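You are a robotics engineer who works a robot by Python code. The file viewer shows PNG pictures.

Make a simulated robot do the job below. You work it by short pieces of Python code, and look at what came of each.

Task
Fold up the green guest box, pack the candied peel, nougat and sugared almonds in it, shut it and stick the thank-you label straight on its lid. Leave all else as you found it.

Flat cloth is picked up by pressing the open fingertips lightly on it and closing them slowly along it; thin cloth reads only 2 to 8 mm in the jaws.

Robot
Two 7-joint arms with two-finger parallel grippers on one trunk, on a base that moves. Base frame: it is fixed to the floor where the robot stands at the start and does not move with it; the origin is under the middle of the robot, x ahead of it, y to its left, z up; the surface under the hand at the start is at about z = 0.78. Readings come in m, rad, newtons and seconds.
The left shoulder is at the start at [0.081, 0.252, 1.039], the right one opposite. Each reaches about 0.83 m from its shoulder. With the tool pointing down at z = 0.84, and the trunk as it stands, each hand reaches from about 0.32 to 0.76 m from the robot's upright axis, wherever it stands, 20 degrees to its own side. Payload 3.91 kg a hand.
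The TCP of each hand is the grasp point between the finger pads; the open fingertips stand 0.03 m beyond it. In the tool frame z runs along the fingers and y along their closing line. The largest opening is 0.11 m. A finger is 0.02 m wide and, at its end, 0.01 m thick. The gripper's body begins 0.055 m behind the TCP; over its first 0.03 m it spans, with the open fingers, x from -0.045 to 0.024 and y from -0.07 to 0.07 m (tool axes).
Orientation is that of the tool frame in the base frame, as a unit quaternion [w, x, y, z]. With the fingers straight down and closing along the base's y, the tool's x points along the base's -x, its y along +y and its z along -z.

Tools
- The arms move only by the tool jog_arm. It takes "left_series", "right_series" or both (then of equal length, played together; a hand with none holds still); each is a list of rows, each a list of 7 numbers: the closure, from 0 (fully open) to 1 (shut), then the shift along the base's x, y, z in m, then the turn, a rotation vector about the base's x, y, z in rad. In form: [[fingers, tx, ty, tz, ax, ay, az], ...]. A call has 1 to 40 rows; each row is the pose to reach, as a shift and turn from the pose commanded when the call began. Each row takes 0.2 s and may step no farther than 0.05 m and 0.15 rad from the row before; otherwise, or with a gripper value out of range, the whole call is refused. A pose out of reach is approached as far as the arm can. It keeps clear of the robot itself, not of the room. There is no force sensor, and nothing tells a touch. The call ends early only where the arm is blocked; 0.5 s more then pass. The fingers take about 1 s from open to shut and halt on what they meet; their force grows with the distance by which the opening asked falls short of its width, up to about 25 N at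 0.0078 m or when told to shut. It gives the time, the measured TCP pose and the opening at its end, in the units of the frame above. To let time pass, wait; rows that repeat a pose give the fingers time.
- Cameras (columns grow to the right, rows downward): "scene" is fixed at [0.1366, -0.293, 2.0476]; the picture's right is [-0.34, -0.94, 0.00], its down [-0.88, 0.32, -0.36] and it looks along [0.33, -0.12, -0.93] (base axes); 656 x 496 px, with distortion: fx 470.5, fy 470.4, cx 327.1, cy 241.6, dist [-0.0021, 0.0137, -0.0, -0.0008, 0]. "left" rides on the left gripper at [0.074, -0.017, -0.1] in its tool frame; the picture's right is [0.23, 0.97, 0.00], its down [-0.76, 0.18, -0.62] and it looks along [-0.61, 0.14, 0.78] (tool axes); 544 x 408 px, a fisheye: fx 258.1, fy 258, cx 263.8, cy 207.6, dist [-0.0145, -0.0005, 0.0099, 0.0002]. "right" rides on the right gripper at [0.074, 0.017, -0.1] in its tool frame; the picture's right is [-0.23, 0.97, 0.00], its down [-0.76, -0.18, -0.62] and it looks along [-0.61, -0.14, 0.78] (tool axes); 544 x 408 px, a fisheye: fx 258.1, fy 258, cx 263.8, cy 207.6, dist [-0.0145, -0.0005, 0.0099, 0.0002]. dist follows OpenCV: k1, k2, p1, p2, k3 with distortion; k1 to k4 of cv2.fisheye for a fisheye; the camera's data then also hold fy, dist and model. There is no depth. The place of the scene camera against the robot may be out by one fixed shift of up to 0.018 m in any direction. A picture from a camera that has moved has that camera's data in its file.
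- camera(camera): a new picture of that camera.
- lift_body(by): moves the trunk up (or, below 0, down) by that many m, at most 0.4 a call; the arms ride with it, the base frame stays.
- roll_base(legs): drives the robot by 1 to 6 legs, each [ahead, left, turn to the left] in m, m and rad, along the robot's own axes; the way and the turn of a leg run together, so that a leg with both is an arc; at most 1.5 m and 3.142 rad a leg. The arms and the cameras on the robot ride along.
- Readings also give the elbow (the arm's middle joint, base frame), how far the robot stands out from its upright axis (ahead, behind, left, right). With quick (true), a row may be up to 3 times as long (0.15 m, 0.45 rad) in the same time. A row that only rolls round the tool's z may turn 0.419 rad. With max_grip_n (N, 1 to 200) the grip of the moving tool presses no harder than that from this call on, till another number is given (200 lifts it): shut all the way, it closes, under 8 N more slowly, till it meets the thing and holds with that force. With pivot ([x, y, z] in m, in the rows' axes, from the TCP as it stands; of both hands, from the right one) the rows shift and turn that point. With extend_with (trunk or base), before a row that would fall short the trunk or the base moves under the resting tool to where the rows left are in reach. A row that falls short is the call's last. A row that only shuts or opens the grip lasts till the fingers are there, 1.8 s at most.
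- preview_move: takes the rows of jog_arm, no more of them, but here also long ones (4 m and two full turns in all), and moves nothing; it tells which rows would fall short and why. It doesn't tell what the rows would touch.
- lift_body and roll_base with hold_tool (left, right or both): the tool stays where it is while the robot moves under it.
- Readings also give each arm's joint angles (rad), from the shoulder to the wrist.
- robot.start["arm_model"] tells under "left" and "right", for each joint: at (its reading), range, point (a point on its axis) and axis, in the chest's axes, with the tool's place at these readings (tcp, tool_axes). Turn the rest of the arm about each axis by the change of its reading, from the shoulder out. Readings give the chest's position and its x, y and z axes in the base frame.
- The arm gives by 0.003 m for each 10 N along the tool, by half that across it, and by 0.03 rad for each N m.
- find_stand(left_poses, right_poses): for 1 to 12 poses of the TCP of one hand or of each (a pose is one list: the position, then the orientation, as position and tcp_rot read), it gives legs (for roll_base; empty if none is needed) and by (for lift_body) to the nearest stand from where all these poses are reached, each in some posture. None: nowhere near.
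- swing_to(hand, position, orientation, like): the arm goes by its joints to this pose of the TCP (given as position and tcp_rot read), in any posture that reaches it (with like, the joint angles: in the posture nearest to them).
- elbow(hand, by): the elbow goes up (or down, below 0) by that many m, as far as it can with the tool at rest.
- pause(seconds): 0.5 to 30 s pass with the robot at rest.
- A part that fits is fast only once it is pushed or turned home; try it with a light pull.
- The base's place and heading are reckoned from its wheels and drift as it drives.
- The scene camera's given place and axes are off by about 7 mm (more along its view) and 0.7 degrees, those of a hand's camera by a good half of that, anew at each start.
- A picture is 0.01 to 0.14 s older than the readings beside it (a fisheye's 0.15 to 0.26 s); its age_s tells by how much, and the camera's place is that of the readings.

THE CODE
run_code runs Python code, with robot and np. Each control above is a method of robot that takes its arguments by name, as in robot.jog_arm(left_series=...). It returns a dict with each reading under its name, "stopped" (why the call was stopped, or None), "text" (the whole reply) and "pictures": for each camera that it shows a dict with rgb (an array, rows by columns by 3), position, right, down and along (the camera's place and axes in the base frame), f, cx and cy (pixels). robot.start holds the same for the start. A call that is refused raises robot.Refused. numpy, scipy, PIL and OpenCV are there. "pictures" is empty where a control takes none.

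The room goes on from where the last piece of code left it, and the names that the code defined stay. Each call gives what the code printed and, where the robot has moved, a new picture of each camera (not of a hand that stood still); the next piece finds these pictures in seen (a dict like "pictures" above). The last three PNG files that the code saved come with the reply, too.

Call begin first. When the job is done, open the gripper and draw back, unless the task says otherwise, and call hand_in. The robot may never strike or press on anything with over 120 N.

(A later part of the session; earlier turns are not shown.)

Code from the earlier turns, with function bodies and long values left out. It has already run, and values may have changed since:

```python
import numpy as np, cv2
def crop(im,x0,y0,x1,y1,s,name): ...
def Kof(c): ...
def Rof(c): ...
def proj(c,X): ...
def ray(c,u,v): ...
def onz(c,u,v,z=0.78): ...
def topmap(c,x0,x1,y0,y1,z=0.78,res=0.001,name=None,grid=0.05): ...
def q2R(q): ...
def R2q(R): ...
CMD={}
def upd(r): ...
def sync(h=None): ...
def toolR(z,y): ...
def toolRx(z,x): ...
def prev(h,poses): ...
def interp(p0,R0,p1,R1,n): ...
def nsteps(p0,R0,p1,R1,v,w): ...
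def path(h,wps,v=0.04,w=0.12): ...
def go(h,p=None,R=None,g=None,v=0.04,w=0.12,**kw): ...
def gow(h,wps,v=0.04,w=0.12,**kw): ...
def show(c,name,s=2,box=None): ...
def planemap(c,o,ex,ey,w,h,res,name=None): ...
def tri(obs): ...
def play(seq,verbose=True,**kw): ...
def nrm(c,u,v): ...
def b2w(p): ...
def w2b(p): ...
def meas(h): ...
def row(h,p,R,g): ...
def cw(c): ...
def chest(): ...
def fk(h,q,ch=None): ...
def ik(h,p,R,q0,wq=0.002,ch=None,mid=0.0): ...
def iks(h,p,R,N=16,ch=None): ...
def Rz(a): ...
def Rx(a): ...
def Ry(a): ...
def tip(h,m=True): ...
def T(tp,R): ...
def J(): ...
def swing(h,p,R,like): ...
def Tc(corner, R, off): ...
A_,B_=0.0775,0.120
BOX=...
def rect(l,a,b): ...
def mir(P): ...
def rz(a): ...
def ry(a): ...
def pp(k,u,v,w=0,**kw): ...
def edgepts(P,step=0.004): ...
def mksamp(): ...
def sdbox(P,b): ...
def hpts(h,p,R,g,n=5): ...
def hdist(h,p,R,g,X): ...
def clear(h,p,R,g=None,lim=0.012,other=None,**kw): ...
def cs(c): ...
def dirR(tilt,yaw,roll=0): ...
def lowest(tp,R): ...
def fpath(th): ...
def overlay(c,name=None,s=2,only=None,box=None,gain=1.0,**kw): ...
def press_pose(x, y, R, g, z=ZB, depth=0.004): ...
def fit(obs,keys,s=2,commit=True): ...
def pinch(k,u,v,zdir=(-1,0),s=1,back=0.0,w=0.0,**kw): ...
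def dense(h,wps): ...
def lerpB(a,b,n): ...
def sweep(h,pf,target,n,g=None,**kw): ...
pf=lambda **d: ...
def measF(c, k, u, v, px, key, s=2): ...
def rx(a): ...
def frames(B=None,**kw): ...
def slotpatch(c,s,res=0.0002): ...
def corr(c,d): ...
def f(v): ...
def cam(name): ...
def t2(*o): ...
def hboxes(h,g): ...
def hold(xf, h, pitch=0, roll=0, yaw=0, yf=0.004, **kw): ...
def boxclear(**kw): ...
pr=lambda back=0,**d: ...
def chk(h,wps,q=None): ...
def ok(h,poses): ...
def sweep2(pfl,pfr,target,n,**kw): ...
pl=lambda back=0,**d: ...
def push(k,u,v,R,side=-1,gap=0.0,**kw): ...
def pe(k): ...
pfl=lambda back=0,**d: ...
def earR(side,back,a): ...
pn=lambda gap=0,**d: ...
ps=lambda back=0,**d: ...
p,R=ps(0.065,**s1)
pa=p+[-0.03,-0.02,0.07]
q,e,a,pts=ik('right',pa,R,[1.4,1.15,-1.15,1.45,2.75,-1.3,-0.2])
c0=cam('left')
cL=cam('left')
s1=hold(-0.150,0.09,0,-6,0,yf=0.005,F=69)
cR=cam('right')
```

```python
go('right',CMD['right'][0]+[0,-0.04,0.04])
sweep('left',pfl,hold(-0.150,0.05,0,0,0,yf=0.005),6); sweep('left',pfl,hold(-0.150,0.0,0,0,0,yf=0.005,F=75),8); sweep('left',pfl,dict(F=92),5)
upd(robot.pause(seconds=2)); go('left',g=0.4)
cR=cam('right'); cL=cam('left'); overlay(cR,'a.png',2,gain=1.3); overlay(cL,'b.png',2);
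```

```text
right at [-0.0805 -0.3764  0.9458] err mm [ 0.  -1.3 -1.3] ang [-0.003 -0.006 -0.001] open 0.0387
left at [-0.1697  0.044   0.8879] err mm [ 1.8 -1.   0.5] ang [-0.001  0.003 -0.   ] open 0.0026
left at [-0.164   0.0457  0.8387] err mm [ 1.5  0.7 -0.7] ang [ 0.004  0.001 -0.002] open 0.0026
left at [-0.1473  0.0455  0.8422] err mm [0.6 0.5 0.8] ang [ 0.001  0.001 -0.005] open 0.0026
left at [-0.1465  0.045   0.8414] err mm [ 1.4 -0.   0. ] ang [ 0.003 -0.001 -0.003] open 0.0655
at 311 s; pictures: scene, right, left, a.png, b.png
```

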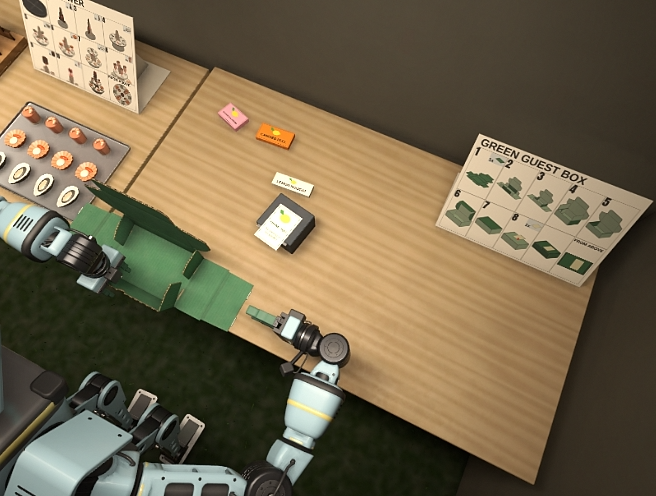

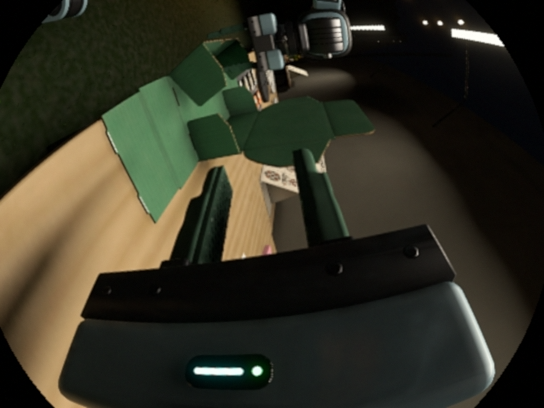

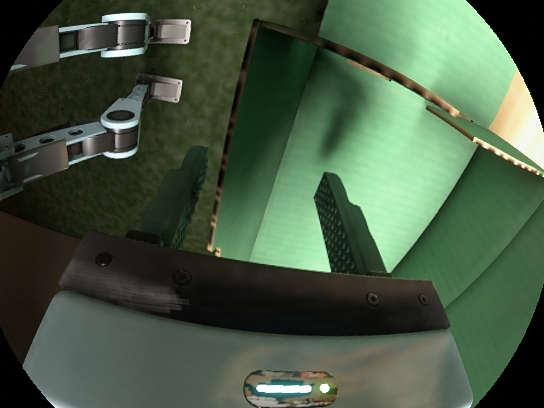

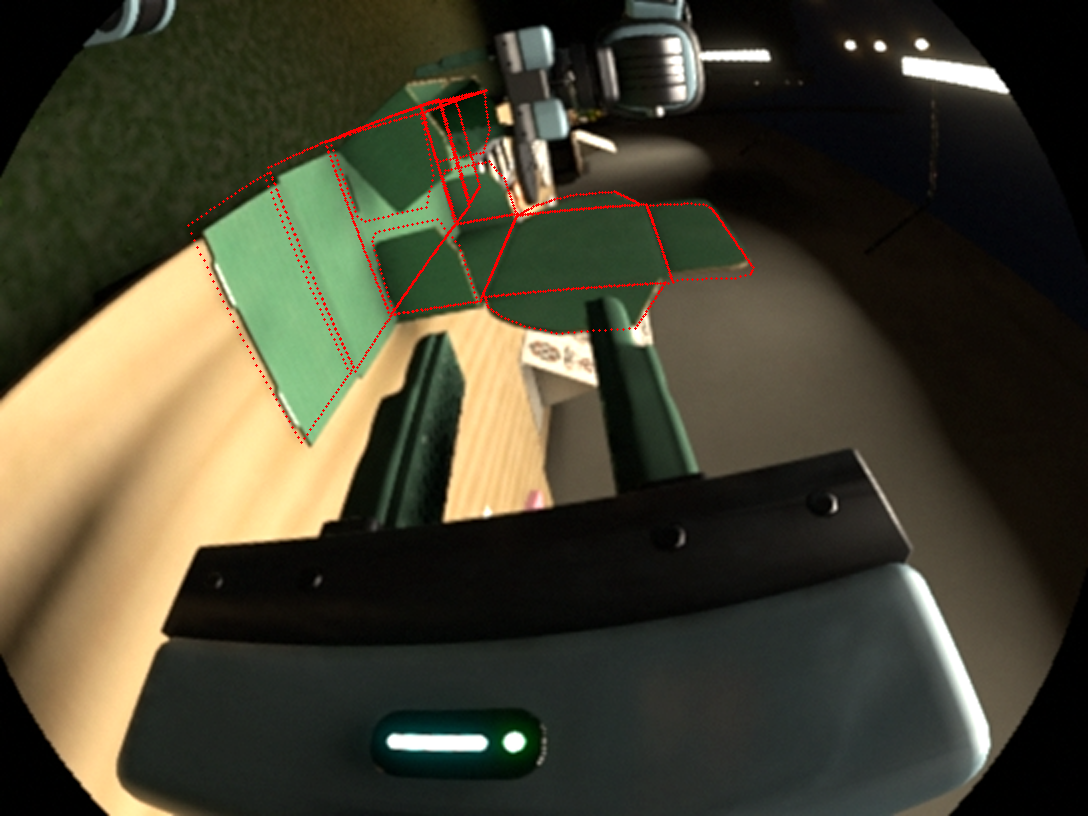

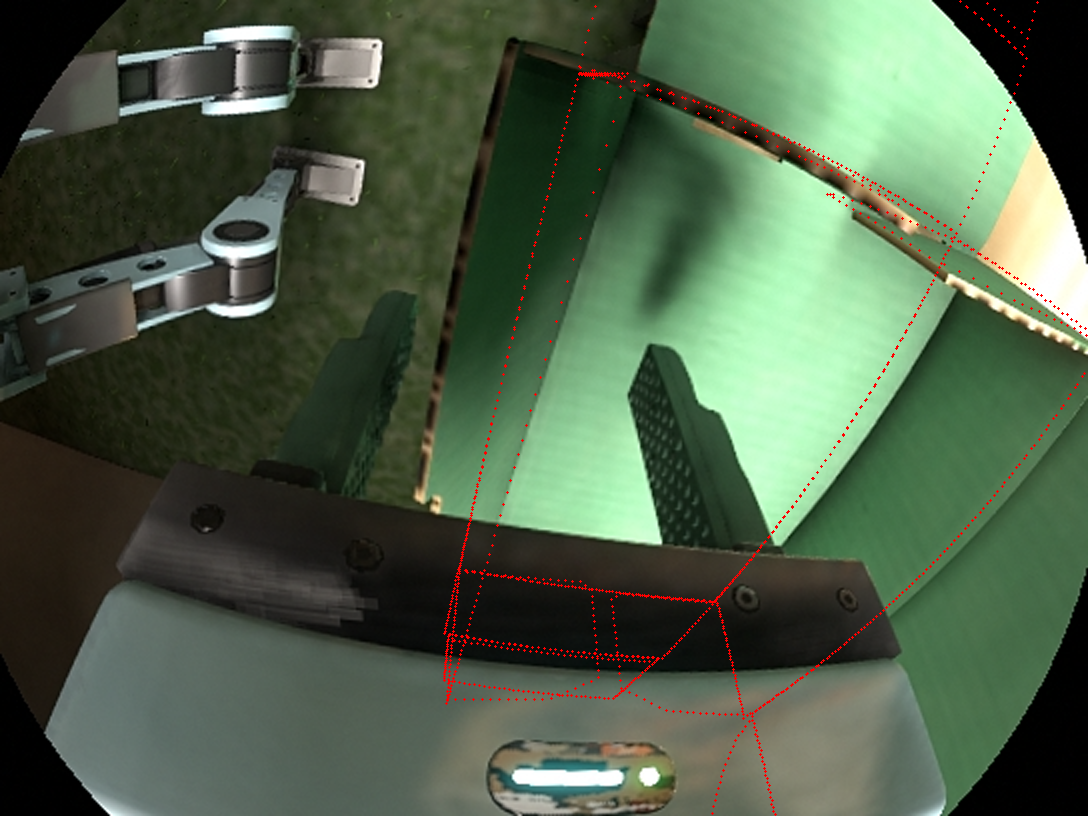

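```python
BOX.update(x=BOX['x']+0.007,y=BOX['y']+0.001)
fit([(cL,'F',(0.079,-0.1175),(514,42)),(cL,'base',(-A_,0.119),(634,93)),(cL,'base',(A_,0.119),(972,258)),(cL,'F',(0.079,-0.011),(420,500)),(cR,'IR',(0.074,0.071),(311,445)),(cR,'IR',(0.074,-0.071),(205,238)),(cR,'base',(A_,-0.119),(399,322)),(cR,'F',(0.079,0.1175),(407,84))],['x','y','yaw','F'])
F1=BOX['F']
go('left',*pfl(),g=0.6,v=0.01,w=0.05); go('left',g=1.0); sweep('left',pfl,dict(F=91),5); upd(robot.pause(seconds=30))
sweep('left',pfl,dict(F=F1+3),5); go('left',g=0.6)
cL=cam('left'); overlay(cL,'b.png',2,F=F1); overlay(cam('right'),'a.png',2,F=F1,gain=1.3);
```

```text
{'x': -0.0582, 'y': 0.0038, 'yaw': -1.2574, 'F': 66.0643} res px [-0.3  0.9  0.7 -4.7  1.3 -0.9  0.1  0.3 -1.6  3.3 -3.6 -0.5 -2.6  3.3 -0.5  0.7]
left at [-0.1585  0.0458  0.8361] err mm [ 0.7 -0.2 -0.1] ang [ 0.004  0.008 -0.005] open 0.0435
left at [-0.1576  0.0454  0.8371] err mm [ 1.5 -0.6  0.9] ang [ 0.002  0.005 -0.001] open 0.0026
left at [-0.1312  0.0463  0.8404] err mm [ 2.6  0.8 -1. ] ang [ 0.004 -0.002 -0.004] open 0.0028
left at [-0.1551  0.0457  0.8387] err mm [ 1.2 -0.2  1.3] ang [0.004 0.004 0.002] open 0.0028
left at [-0.1549  0.0459  0.8386] err mm [ 1.4 -0.   1.2] ang [0.002 0.004 0.002] open 0.0443
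at 348 s; pictures: scene, left, b.png, a.png
```

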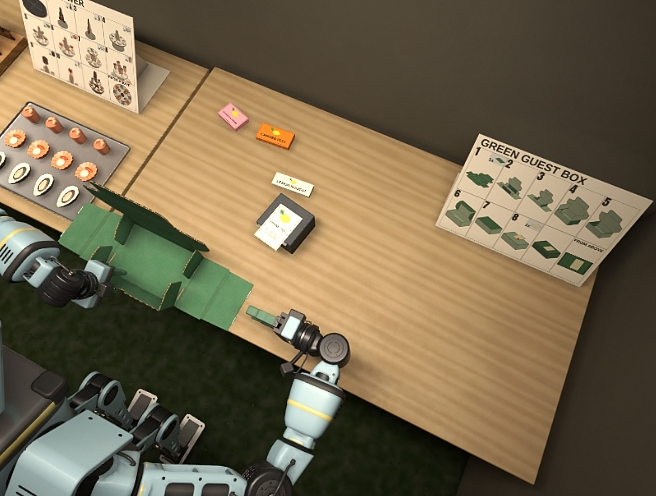

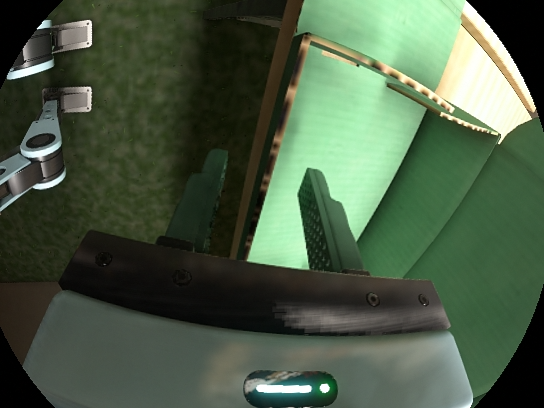

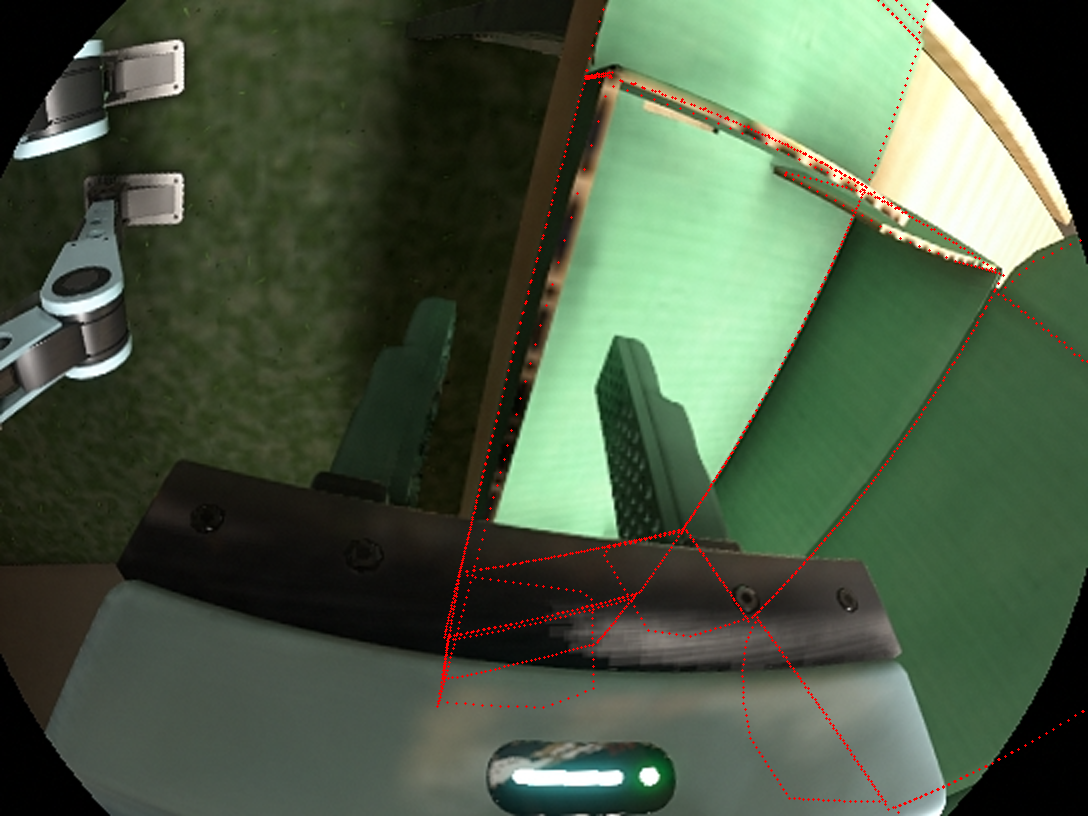

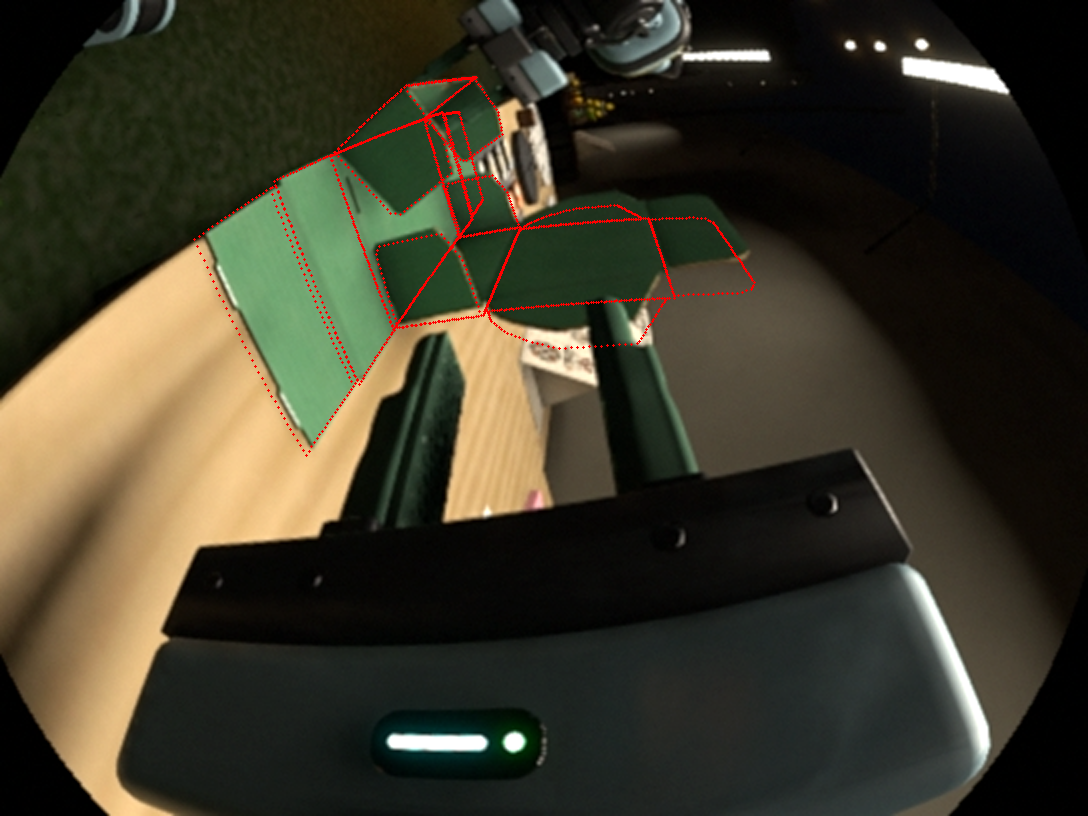

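```python
BOX.update(F=F1,K=90,lid=0,yaw=-0.8,x=-0.059)
def pear(k,a=20,camu=-1,u=0.038):
    sv=-1 if k in('KL','FR') else 1
    zd=(-np.sin(np.radians(a)),-sv*np.cos(np.radians(a)))
    # x = y x z ; choose s so that x has sign camu along u
    s=camu*sv
    return lambda back=0,**d: pinch(k,u,sv*0.030,zdir=zd,s=s,back=back,**d)
seq=[dict(F=66,FL=92,FR=94),dict(F=66,FL=45,FR=45),dict(F=80,FL=0,FR=0),dict(F=105,FL=0,FR=0),dict(F=131,FL=0,FR=0)]
for camu in(-1,1):
    eL=pear('FL',22,camu); eR=pear('FR',22,camu); print('camu',camu,eL()[1].apply([1,0,0]),eR()[1].apply([1,0,0]))
    for s in seq: print(clear('left',*eL(**s),g=1,other=(*eR(**s),1),**s),clear('right',*eR(**s),g=1,other=(*eL(**s),1),**s))
    q0=[2,0.6,-1.6,2,1.3,-1.5,1.3 if camu<0 else -1.8]
    chk('left',[eL(**s) for s in seq],q=q0); chk('right',[eR(**s) for s in seq],q=q0)
```

```text
camu -1 [-0.999   0.0301 -0.0337] [-0.9982 -0.0507 -0.0329]
{'FL': (-1.2, 'root+')} {'FR': (-1.2, 'root+')}
{'FL': (-1.2, 'root-')} {'FR': (-1.2, 'tip+')}
{'FL': (-1.2, 'tip-')} {'FR': (-1.2, 'tip-')}
{'FL': (-1.2, 'root+')} {'FR': (-1.2, 'tip-')}
{'FL': (-1.2, 'tip+'), 'lid': (2.0, 'cam'), 'DL': (-10.6, 'cam')} {'FR': (-1.2, 'root-'), 'lid': (2.0, 'cam'), 'DR': (-10.6, 'cam')}
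[ 1.87  0.66 -1.66  2.03  1.33 -1.46  1.36] 0.0 0.0 elb [-0.2   0.41  1.09] wr [-0.12  0.12  1.04]
[ 1.71  0.96 -1.55  2.19  1.23 -1.18  1.98] 0.0 0.0 elb [-0.27  0.49  1.07] wr [-0.15  0.21  1.03]
[ 1.58  1.08 -1.48  2.25  1.2  -1.04  2.71] 0.0 0.0 elb [-0.31  0.51  1.06] wr [-0.17  0.24  1.01]
[ 1.61  0.91 -1.41  1.88  1.71 -1.32  2.5 ] 0.0 0.0 elb [-0.27  0.48  1.04] wr [-0.07  0.24  1.01]
[ 1.6   0.67 -1.41  1.38  2.01 -1.67  2.39] 0.0 0.0 elb [-0.22  0.42  1.02] wr [0.02 0.24 0.96]
[ 1.87  0.5  -1.66  1.96  1.33 -1.49  1.42] 0.0 0.0 elb [-0.18 -0.4   1.08] wr [-0.12 -0.1   1.04]
[ 1.68  0.81 -1.52  2.17  1.17 -1.25  2.11] 0.0 0.0 elb [-0.25 -0.49  1.05] wr [-0.16 -0.2   1.03]
[ 1.51  0.93 -1.41  2.25  1.1  -1.14  2.85] 0.0 0.0 elb [-0.29 -0.52  1.03] wr [-0.18 -0.23  1.01]
[ 1.54  0.79 -1.32  1.88  1.62 -1.36  2.63] 0.0 0.0 elb [-0.26 -0.48  1.02] wr [-0.08 -0.23  1.01]
[ 1.53  0.58 -1.3   1.39  1.93 -1.67  2.5 ] 0.0 0.0 elb [-0.22 -0.43  1.  ] wr [ 0.01 -0.24  0.96]
camu 1 [ 0.999  -0.0301  0.0337] [0.9982 0.0507 0.0329]
{'FL': (-1.2, 'root-')} {'FR': (-1.2, 'root-')}
{'FL': (-1.2, 'root+')} {'FR': (-1.2, 'tip-')}
{'FL': (-1.2, 'tip+')} {'FR': (-1.2, 'tip+')}
{'FL': (-1.2, 'root-')} {'FR': (-1.2, 'tip+')}
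{'FL': (-1.2, 'tip-'), 'DL': (1.0, 'wrist')} {'FR': (-1.2, 'root+'), 'DR': (1.0, 'wrist')}
[ 1.88  0.66 -1.67  2.03  1.33 -1.46 -1.78] 0.0 0.0 elb [-0.2   0.41  1.09] wr [-0.12  0.12  1.04]
[ 1.72  0.96 -1.56  2.19  1.23 -1.18 -1.16] 0.0 0.0 elb [-0.27  0.49  1.07] wr [-0.15  0.21  1.03]
[ 1.58  1.08 -1.48  2.25  1.2  -1.04 -0.43] 0.0 0.0 elb [-0.31  0.51  1.06] wr [-0.17  0.24  1.01]
[ 1.61  0.91 -1.41  1.88  1.71 -1.32 -0.64] 0.0 0.0 elb [-0.27  0.48  1.05] wr [-0.07  0.24  1.01]
[ 1.6   0.67 -1.41  1.38  2.01 -1.66 -0.75] 0.0 0.0 elb [-0.22  0.42  1.02] wr [0.02 0.24 0.96]
[ 1.87  0.5  -1.66  1.96  1.33 -1.49 -1.72] 0.0 0.0 elb [-0.18 -0.4   1.08] wr [-0.12 -0.1   1.04]
[ 1.69  0.81 -1.52  2.17  1.17 -1.25 -1.03] 0.0 0.0 elb [-0.25 -0.49  1.05] wr [-0.16 -0.2   1.03]
[ 1.51  0.93 -1.41  2.25  1.1  -1.14 -0.29] 0.0 0.0 elb [-0.29 -0.52  1.03] wr [-0.18 -0.23  1.01]
[ 1.54  0.79 -1.32  1.88  1.62 -1.36 -0.51] 0.0 0.0 elb [-0.26 -0.48  1.02] wr [-0.08 -0.23  1.01]
[ 1.53  0.58 -1.3   1.39  1.93 -1.67 -0.64] 0.0 0.0 elb [-0.22 -0.43  1.  ] wr [ 0.01 -0.24  0.96]
at 348 s; pictures: none, as the robot has not moved
```

```python
eL=pear('FL',27,1); eR=pear('FR',27,1)
for s in seq: print(clear('left',*eL(**s),g=1,other=(*eR(**s),1),lim=0.02,**s),clear('right',*eR(**s),g=1,other=(*eL(**s),1),lim=0.02,**s))
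gow('left',[(*pfl(0.09),0.7)]); 
pa,Ra=eL(0.075)
wl=[(np.array([-0.15,0.16,1.0]),dirR(0,-90),0.7),(np.array([-0.14,0.15,0.99]),dirR(0,-150),0.7),(pa,Ra,0.7)]
pb,Rb=eR(0.075)
wr=[(np.array([-0.14,-0.25,1.0]),dirR(0,0),0.7),(np.array([-0.14,-0.2,1.0]),dirR(0,90),0.7),(np.array([-0.14,-0.15,0.99]),dirR(0,150),0.7),(pb,Rb,0.7)]
print([x for x in [clear('left',p,R,g) for p,R,g in path('left',wl)] if x],[x for x in [clear('right',p,R,g,other=(pa,Ra,0.7)) for p,R,g in path('right',wr)] if x])
assert ok('left',wl); gow('left',wl); assert ok('right',wr); gow('right',wr); J()
overlay(cam('left'),'a.png',2); overlay(cam('right'),'b.png',2,gain=1.3);
```

```text
{'FL': (-1.2, 'root-')} {'FR': (-1.2, 'root-')}
{'FL': (-1.2, 'root+')} {'FR': (-1.2, 'tip-')}
{'FL': (-1.2, 'root+')} {'FR': (-1.2, 'root-')}
{'FL': (-1.2, 'root-')} {'FR': (-1.2, 'tip-')}
{'FL': (-1.2, 'tip-'), 'SL': (11.5, 'tip+'), 'DL': (16.9, 'wrist'), 'table': 14.1} {'FR': (-1.2, 'tip+'), 'SR': (11.5, 'tip-'), 'DR': (16.9, 'wrist'), 'table': 14.1}
left at [-0.197   0.0464  0.9178] err mm [-0.3  0.7 -0.7] ang [ 0.003  0.003 -0.003] open 0.0331
[] []
left at [-0.1055  0.1199  0.9293] err mm [ 1.2 -0.6  0.2] ang [ 0.001 -0.004 -0.003] open 0.0331
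right hand would fall short: row 4 (row 4: joint 6, 7 at its end (1 is at the shoulder); short by 0.014 m and 1.134 rad; another posture of the arm reaches the last pose; with extend_with the robot looks for a place from which the rows are in reach)
Traceback (most recent call last):
  File "code68", line 10, in <module>
    assert ok('left',wl); gow('left',wl); assert ok('right',wr); gow('right',wr); J()
                                                 ~~^^^^^^^^^^^^
AssertionError
at 353 s; pictures: scene, left
```

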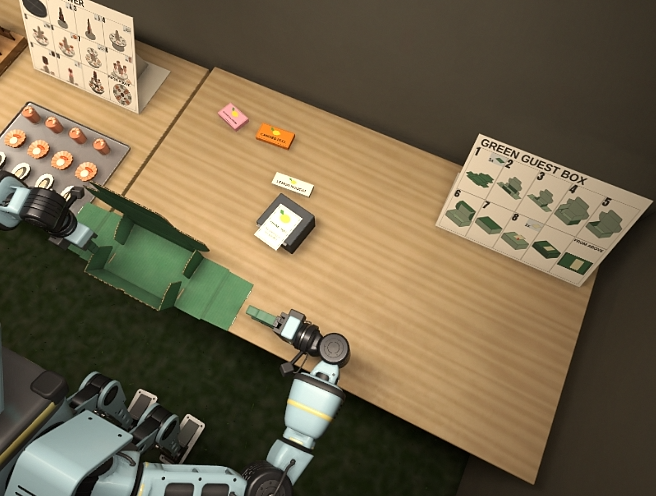

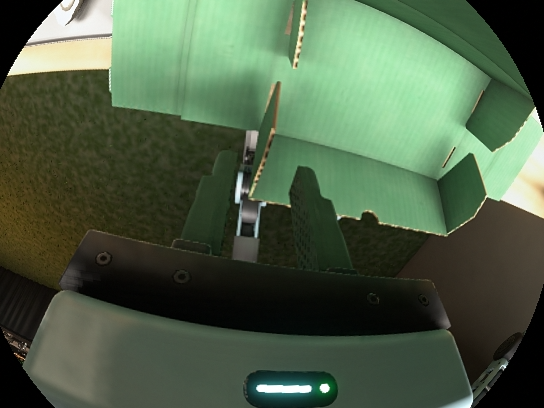

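```python
for w_ in wr:
    assert ok('right',[w_]); go('right',*w_)
J()
overlay(cam('left'),'a.png',2); overlay(cam('right'),'b.png',2,gain=1.3);
```

```text
right at [-0.1403 -0.2502  0.9992] err mm [-0.3 -0.2 -0.8] ang [-0.003 -0.003  0.004] open 0.033
right at [-0.14   -0.2002  0.9989] err mm [-0.  -0.2 -1.1] ang [0.    0.    0.004] open 0.033
right at [-0.1407 -0.1511  0.9885] err mm [-0.7 -1.1 -1.5] ang [ 0.006 -0.001  0.009] open 0.033
right at [-0.1106 -0.1085  0.9292] err mm [-0.6 -1.5  0.2] ang [0.002 0.006 0.003] open 0.033
L [ 1.955  0.649 -1.536  1.972  1.552 -1.606 -1.841] [-0.1975  0.4127  1.1161] 
R [ 1.871  0.482 -1.44   1.899  1.506 -1.705 -1.794] [-0.18   -0.3994  1.0946]
at 363 s; pictures: scene, right, a.png, b.png
```

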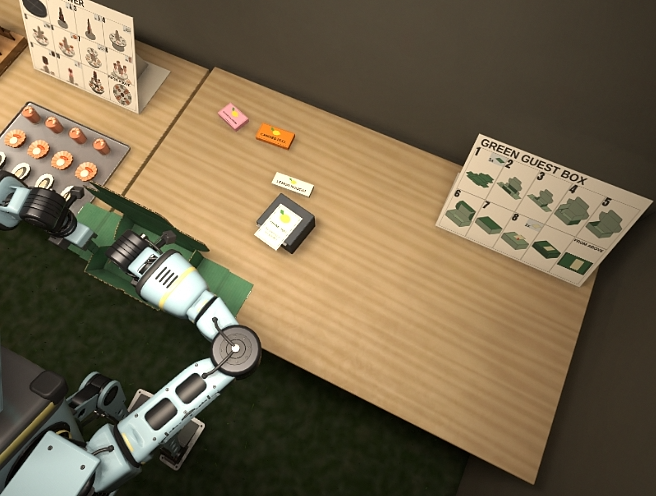

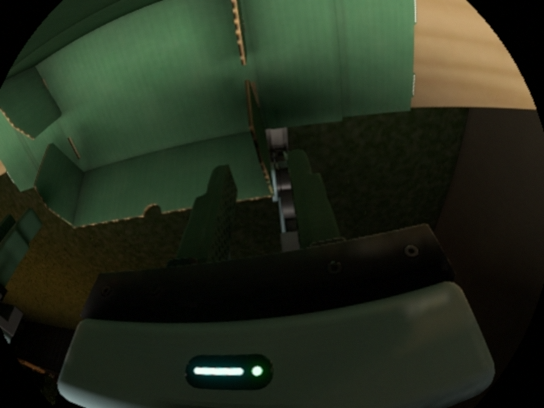

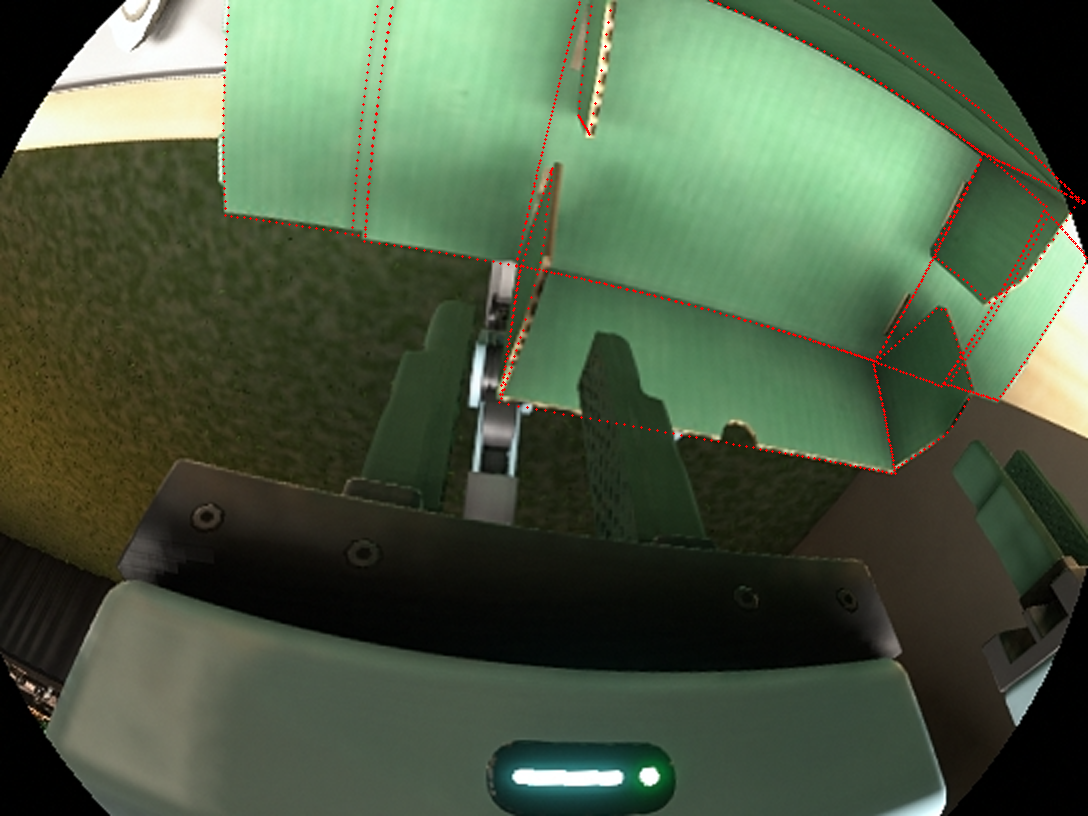

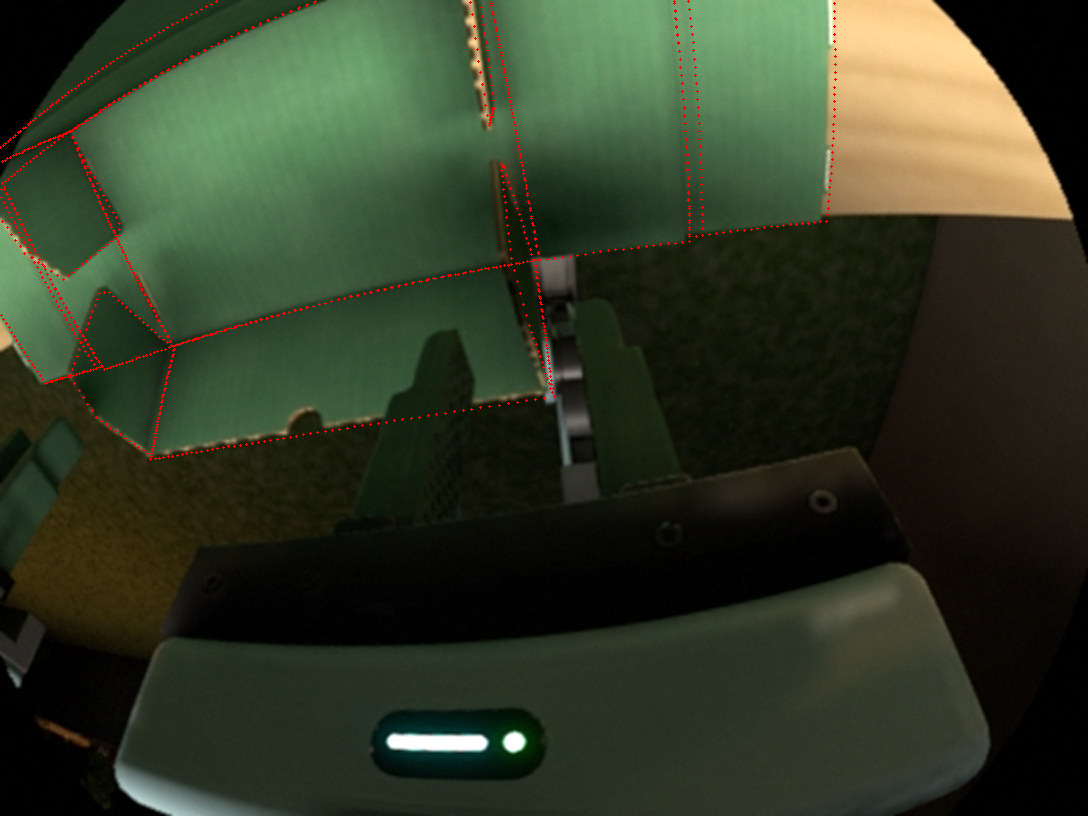

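```python
BOX.update(y=BOX['y']+0.0007)
go('left',*eL(),v=0.02); go('right',*eR(),v=0.02)
play({'left':[(*CMD['left'],1.0)]*3,'right':[(*CMD['right'],1.0)]*3})
sweep2(eL,eR,dict(F=70,FL=45,FR=45),10); sweep2(eL,eR,dict(F=80,FL=0,FR=0),10)
sweep2(eL,eR,dict(F=105),6)
overlay(cam('left'),'a.png',2); overlay(cam('right'),'b.png',2,gain=1.3);
```

```text
left at [-0.1093  0.1215  0.8539] err mm [ 1.4 -0.3 -0.3] ang [-0.001 -0.005  0.001] open 0.0331
right at [-0.116  -0.1077  0.853 ] err mm [-1.9  0.9 -1.1] ang [0.004 0.005 0.001] open 0.033
left at [-0.1105  0.1223  0.8544] err mm [0.2 0.5 0.2] ang [-0.001 -0.005  0.002] open 0.0022
right at [-0.1155 -0.1077  0.853 ] err mm [-1.5  0.9 -1.1] ang [-0.     0.005  0.003] open 0.0022
left at [-0.1179  0.1578  0.8458] err mm [ 1.5 -1.5 -1.4] ang [-0.002 -0.006  0.   ] open 0.0022
right at [-0.124  -0.1474  0.8466] err mm [-0.2  1.2 -0.6] ang [0.009 0.    0.003] open 0.0022
left at [-0.1431  0.1736  0.8374] err mm [ 0.9 -1.2  0.1] ang [-0.001 -0.    -0.003] open 0.0022
right at [-0.1488 -0.1624  0.8376] err mm [-0.1  1.   0.3] ang [ 0.009 -0.004  0.009] open 0.0022
left at [-0.1171  0.1733  0.8364] err mm [ 2.4 -1.2  0.2] ang [-0.003 -0.002 -0.008] open 0.0022
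right at [-0.1238 -0.1625  0.8359] err mm [ 0.4  1.2 -0.3] ang [ 0.016 -0.007  0.003] open 0.0022
at 374 s; pictures: scene, right, left, a.png, b.png
```

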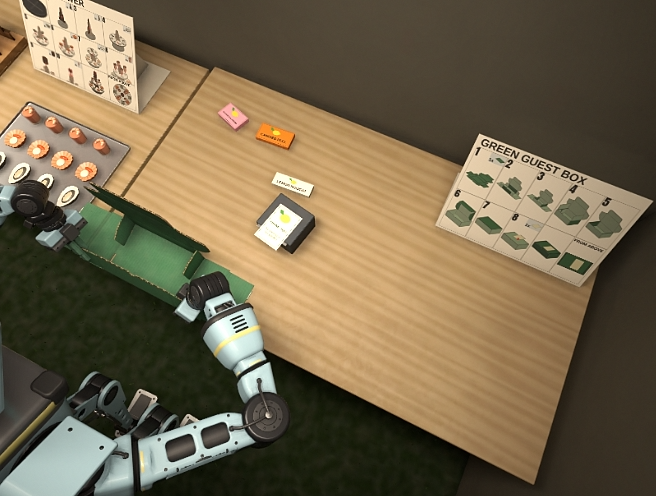

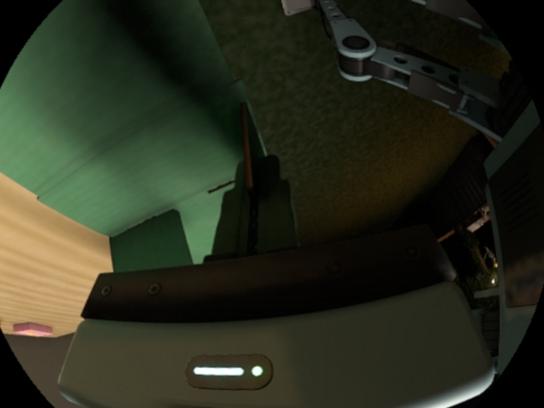

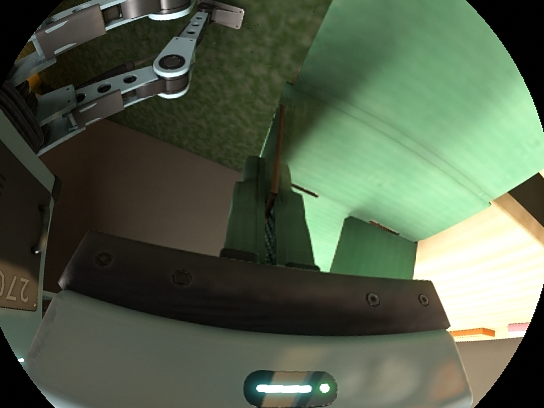

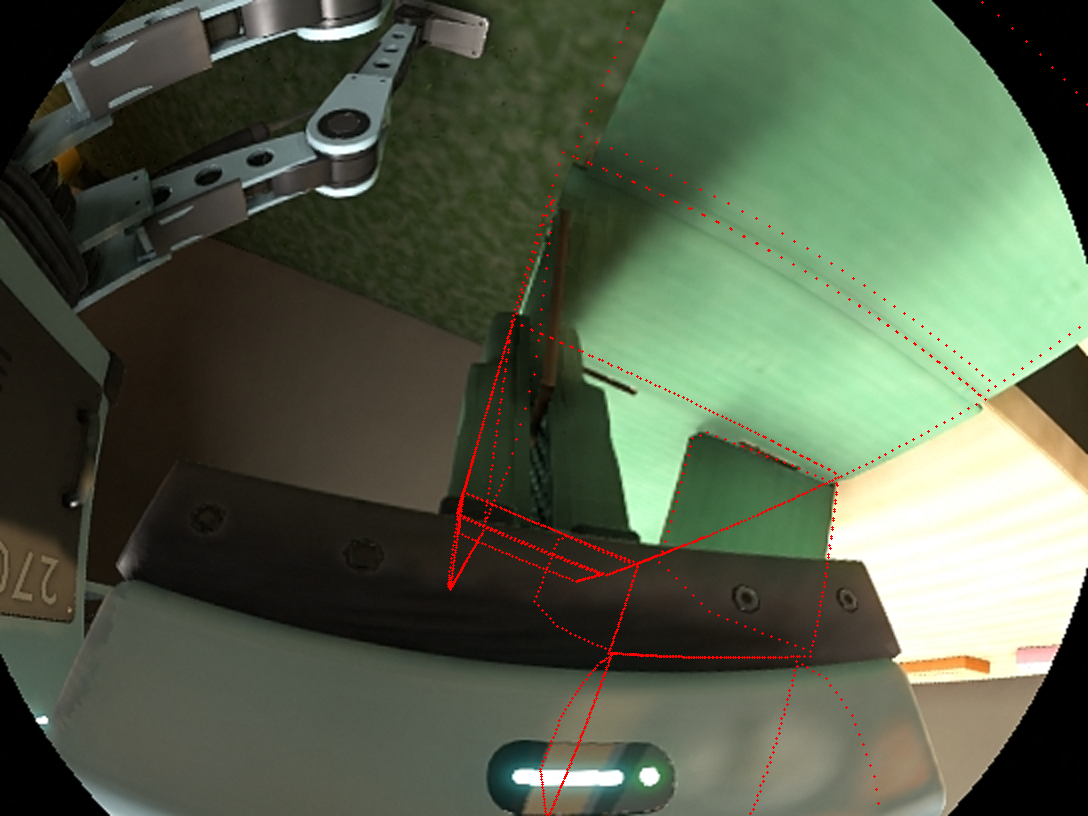

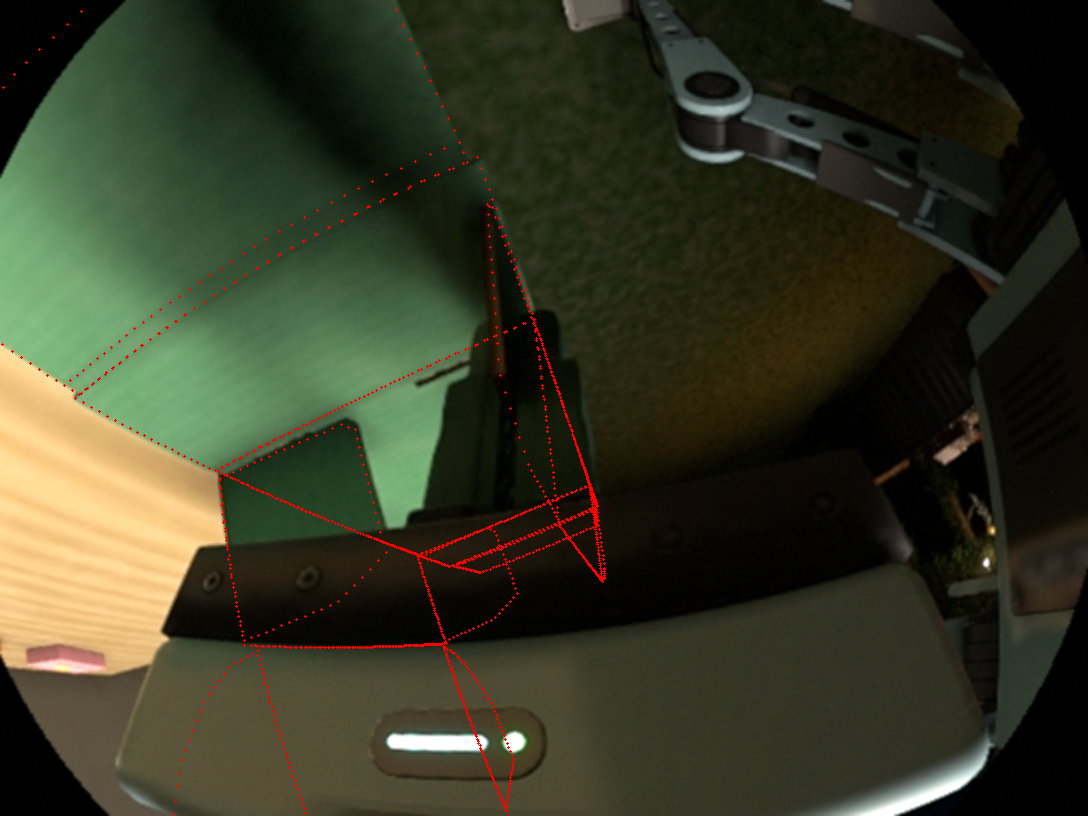

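```python
sweep2(eL,eR,dict(F=131),7); upd(robot.pause(seconds=0.5)); c1=cam('left')
sweep2(eL,eR,dict(F=91),9); sweep2(eL,eR,dict(FL=22,FR=22),5)
play({'left':[(*CMD['left'],0.68)]*3,'right':[(*CMD['right'],0.68)]*3})
eL=pear('FL',-4,1,0.046); eR=pear('FR',-4,1,0.046)
go('left',*eL(0.02),v=0.015,w=0.08); go('right',*eR(0.02),v=0.015,w=0.08)
cL=cam('left'); cR=cam('right'); overlay(cL,'a.png',2); overlay(cR,'b.png',2,gain=1.3); overlay(c1,'c.png',2,F=131,FL=0,FR=0);
```

```text
left at [-0.0947  0.1731  0.824 ] err mm [ 2.2 -1.  -0.2] ang [-0.004 -0.002 -0.003] open 0.0022
right at [-0.1018 -0.163   0.8238] err mm [-0.2  1.  -0.4] ang [ 0.015 -0.009 -0.005] open 0.0022
left at [-0.1332  0.1732  0.8384] err mm [-0.1 -1.4  0.3] ang [-0.006  0.005 -0.002] open 0.0022
right at [-0.1388 -0.1631  0.8381] err mm [-1.   0.5 -0. ] ang [0.006 0.003 0.004] open 0.0022
left at [-0.1115  0.1689  0.8391] err mm [ 2.4 -1.7  1.3] ang [-0.     0.003 -0.001] open 0.0022
right at [-0.1188 -0.1593  0.8378] err mm [-0.3  0.8  0. ] ang [ 0.012  0.001 -0.001] open 0.0022
left at [-0.1114  0.1711  0.8377] err mm [ 2.4  0.5 -0.1] ang [ 0.004 -0.006 -0.004] open 0.0351
right at [-0.1187 -0.1615  0.8364] err mm [-0.2 -1.5 -1.4] ang [ 0.002 -0.004 -0.001] open 0.0354
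left at [-0.1161  0.1622  0.8607] err mm [ 0.9 -0.1 -0.3] ang [ 0.004  0.001 -0.   ] open 0.0351
right at [-0.1208 -0.1513  0.8599] err mm [ 0.6  0.3 -1.1] ang [ 0.004 -0.     0.001] open 0.0354
at 385 s; pictures: scene, right, left, a.png, b.png, c.png
```

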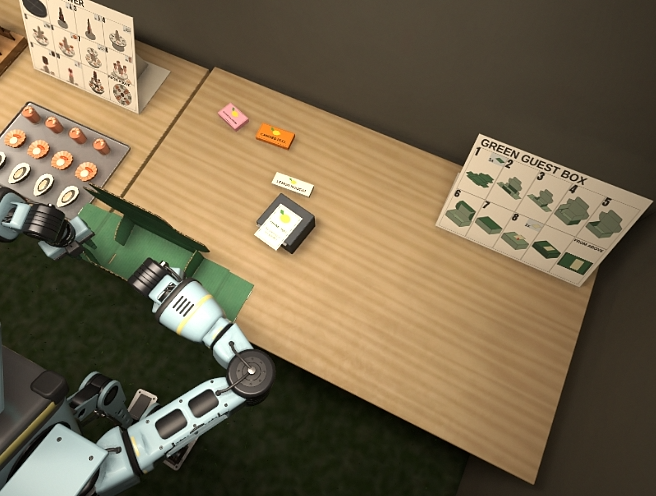

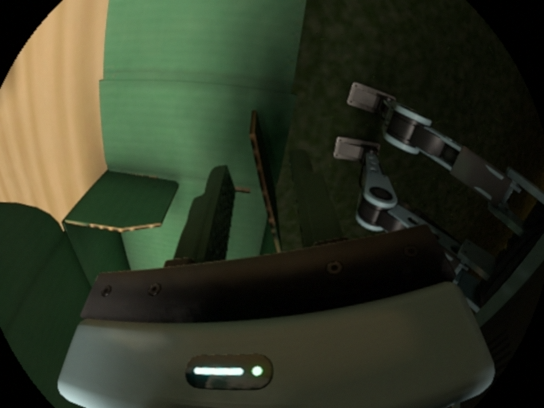

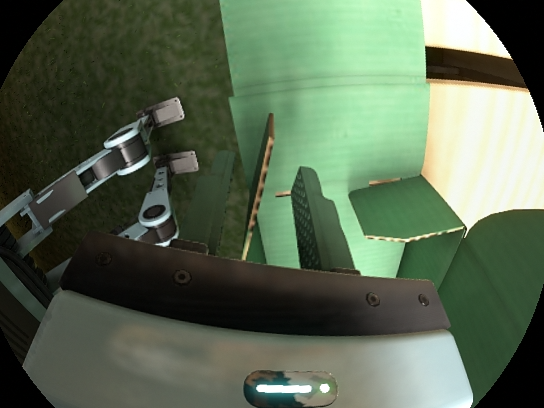

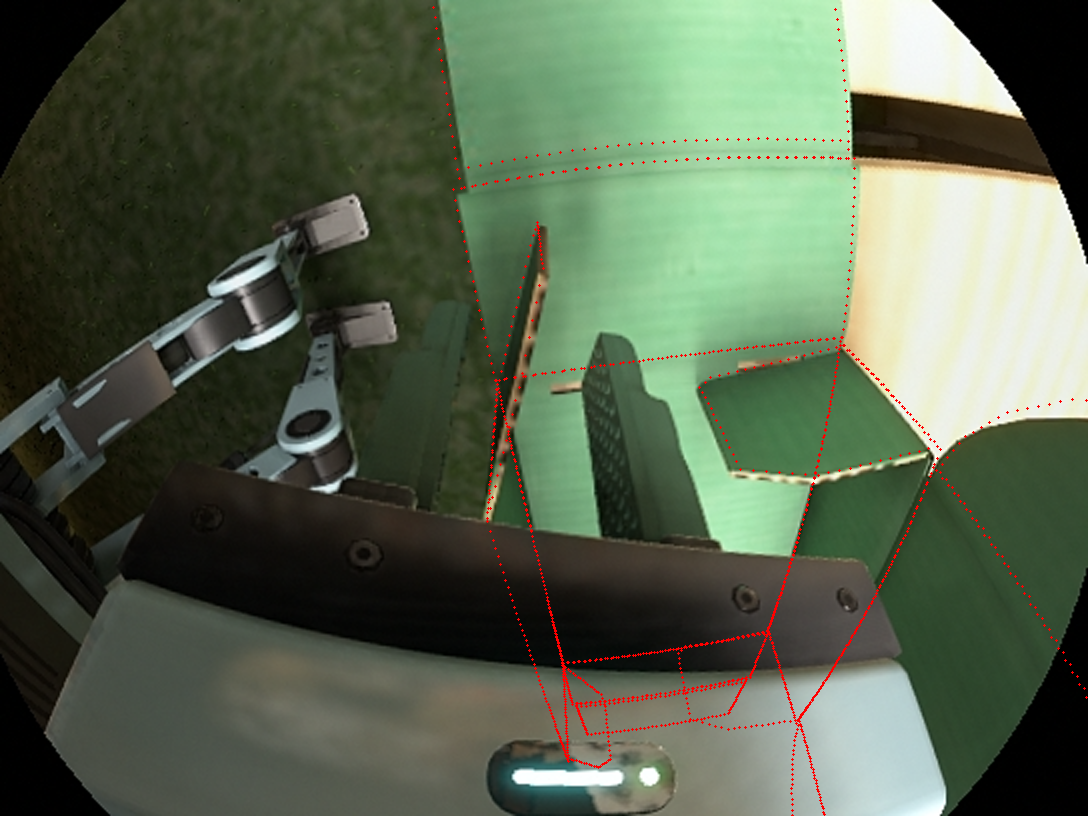

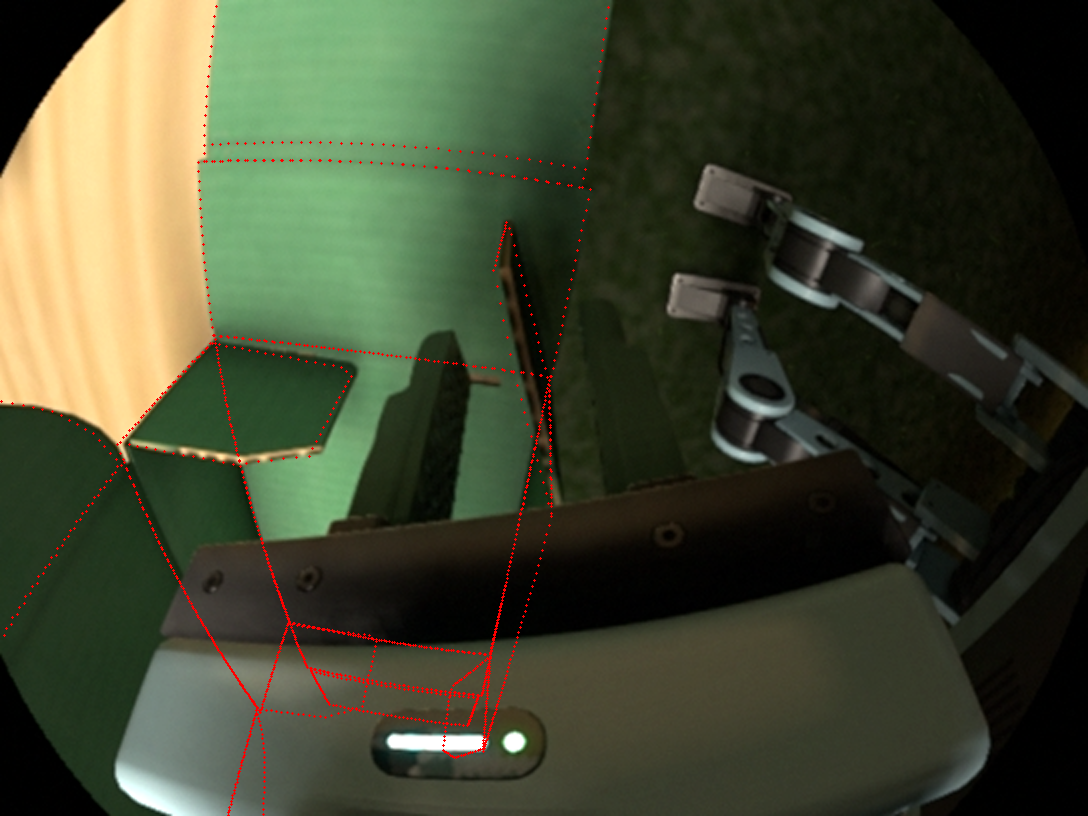

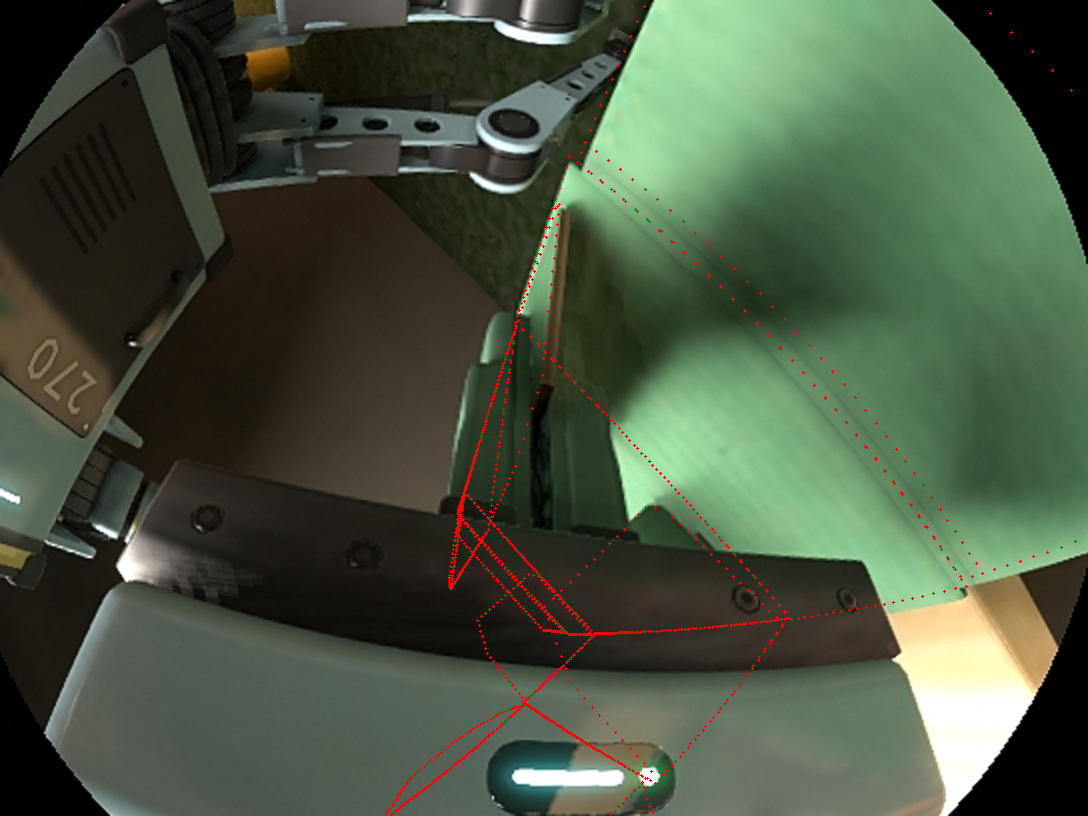

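```python
BOX.update(F=90,y=BOX['y']-0.0007)
for e in (22,60,90,120,141): print(e,clear('left',*eL(FL=e),g=1,other=(*eR(),1),lim=0.015,FL=e),clear('right',*eR(FR=e),g=1,other=(*eL(FL=93),1),lim=0.015,FR=e,FL=93))
assert ok('left',[eL(),eL(FL=80),eL(FL=141)]) and ok('right',[eR(),eR(FR=80),eR(FR=141)])
go('left',*eL(),v=0.02); go('right',*eR(),v=0.02)
play({'left':[(*CMD['left'],1.0)]*3,'right':[(*CMD['right'],1.0)]*3})
sweep('left',eL,dict(FL=141),18); sweep('left',eL,dict(FL=94),8)
sweep('right',eR,dict(FR=141),18); sweep('right',eR,dict(FR=94),8)
play({'left':[(*CMD['left'],0.7)]*3,'right':[(*CMD['right'],0.7)]*3})
go('left',*eL(0.075),v=0.02); go('right',*eR(0.075),v=0.02)
cL=cam('left'); cR=cam('right'); overlay(cL,'a.png',2); overlay(cR,'b.png',2,gain=1.3);
```

```text
22 {'FL': (-1.2, 'root-')} {'FR': (-1.2, 'root-')}
60 {'FL': (-1.2, 'root+')} {'FR': (-1.2, 'root+')}
90 {'FL': (-1.2, 'root-')} {'FR': (-1.2, 'root-')}
120 {'FL': (-1.2, 'root+')} {'FR': (-1.2, 'tip+')}
141 {'F': (8.2, 'root+'), 'FL': (-1.2, 'root+')} {'F': (8.2, 'root-'), 'FR': (-1.2, 'root-')}
left at [-0.1177  0.163   0.842 ] err mm [0.1 0.1 0.7] ang [ 0.001  0.003 -0.003] open 0.0351
right at [-0.1228 -0.154   0.8404] err mm [-0.6 -0.4 -0.9] ang [ 0.005 -0.001  0.004] open 0.0354
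left at [-0.1166  0.1632  0.8422] err mm [1.2 0.4 0.9] ang [-0.001 -0.    -0.003] open 0.0022
right at [-0.1228 -0.154   0.8404] err mm [-0.6 -0.4 -0.9] ang [0.003 0.001 0.002] open 0.0022
left at [-0.1061  0.0866  0.8419] err mm [ 1.6 -1.2  0.6] ang [ 0.001 -0.002 -0.002] open 0.0022
left at [-0.0892  0.1182  0.8417] err mm [ 1.9 -0.5  0.4] ang [ 0.002 -0.005 -0.004] open 0.0022
right at [-0.1098 -0.0784  0.8415] err mm [0.2 0.4 0.2] ang [-0.001 -0.002 -0.004] open 0.0024
right at [-0.0953 -0.111   0.8416] err mm [-1.  -0.8  0.3] ang [ 0.    -0.001  0.   ] open 0.0025
left at [-0.0887  0.1185  0.8413] err mm [ 2.4 -0.2 -0. ] ang [ 0.002 -0.005 -0.002] open 0.0332
right at [-0.0951 -0.1115  0.8416] err mm [-0.8 -1.3  0.3] ang [ 0.    -0.001  0.   ] open 0.0332
left at [-0.0949  0.1189  0.9167] err mm [ 1.4 -0.2  0.6] ang [ 0.002 -0.005 -0.002] open 0.0332
right at [-0.1008 -0.1108  0.916 ] err mm [-1.3 -0.4 -0.1] ang [-0.001  0.001  0.   ] open 0.0332
at 403 s; pictures: scene, right, left, a.png, b.png
```

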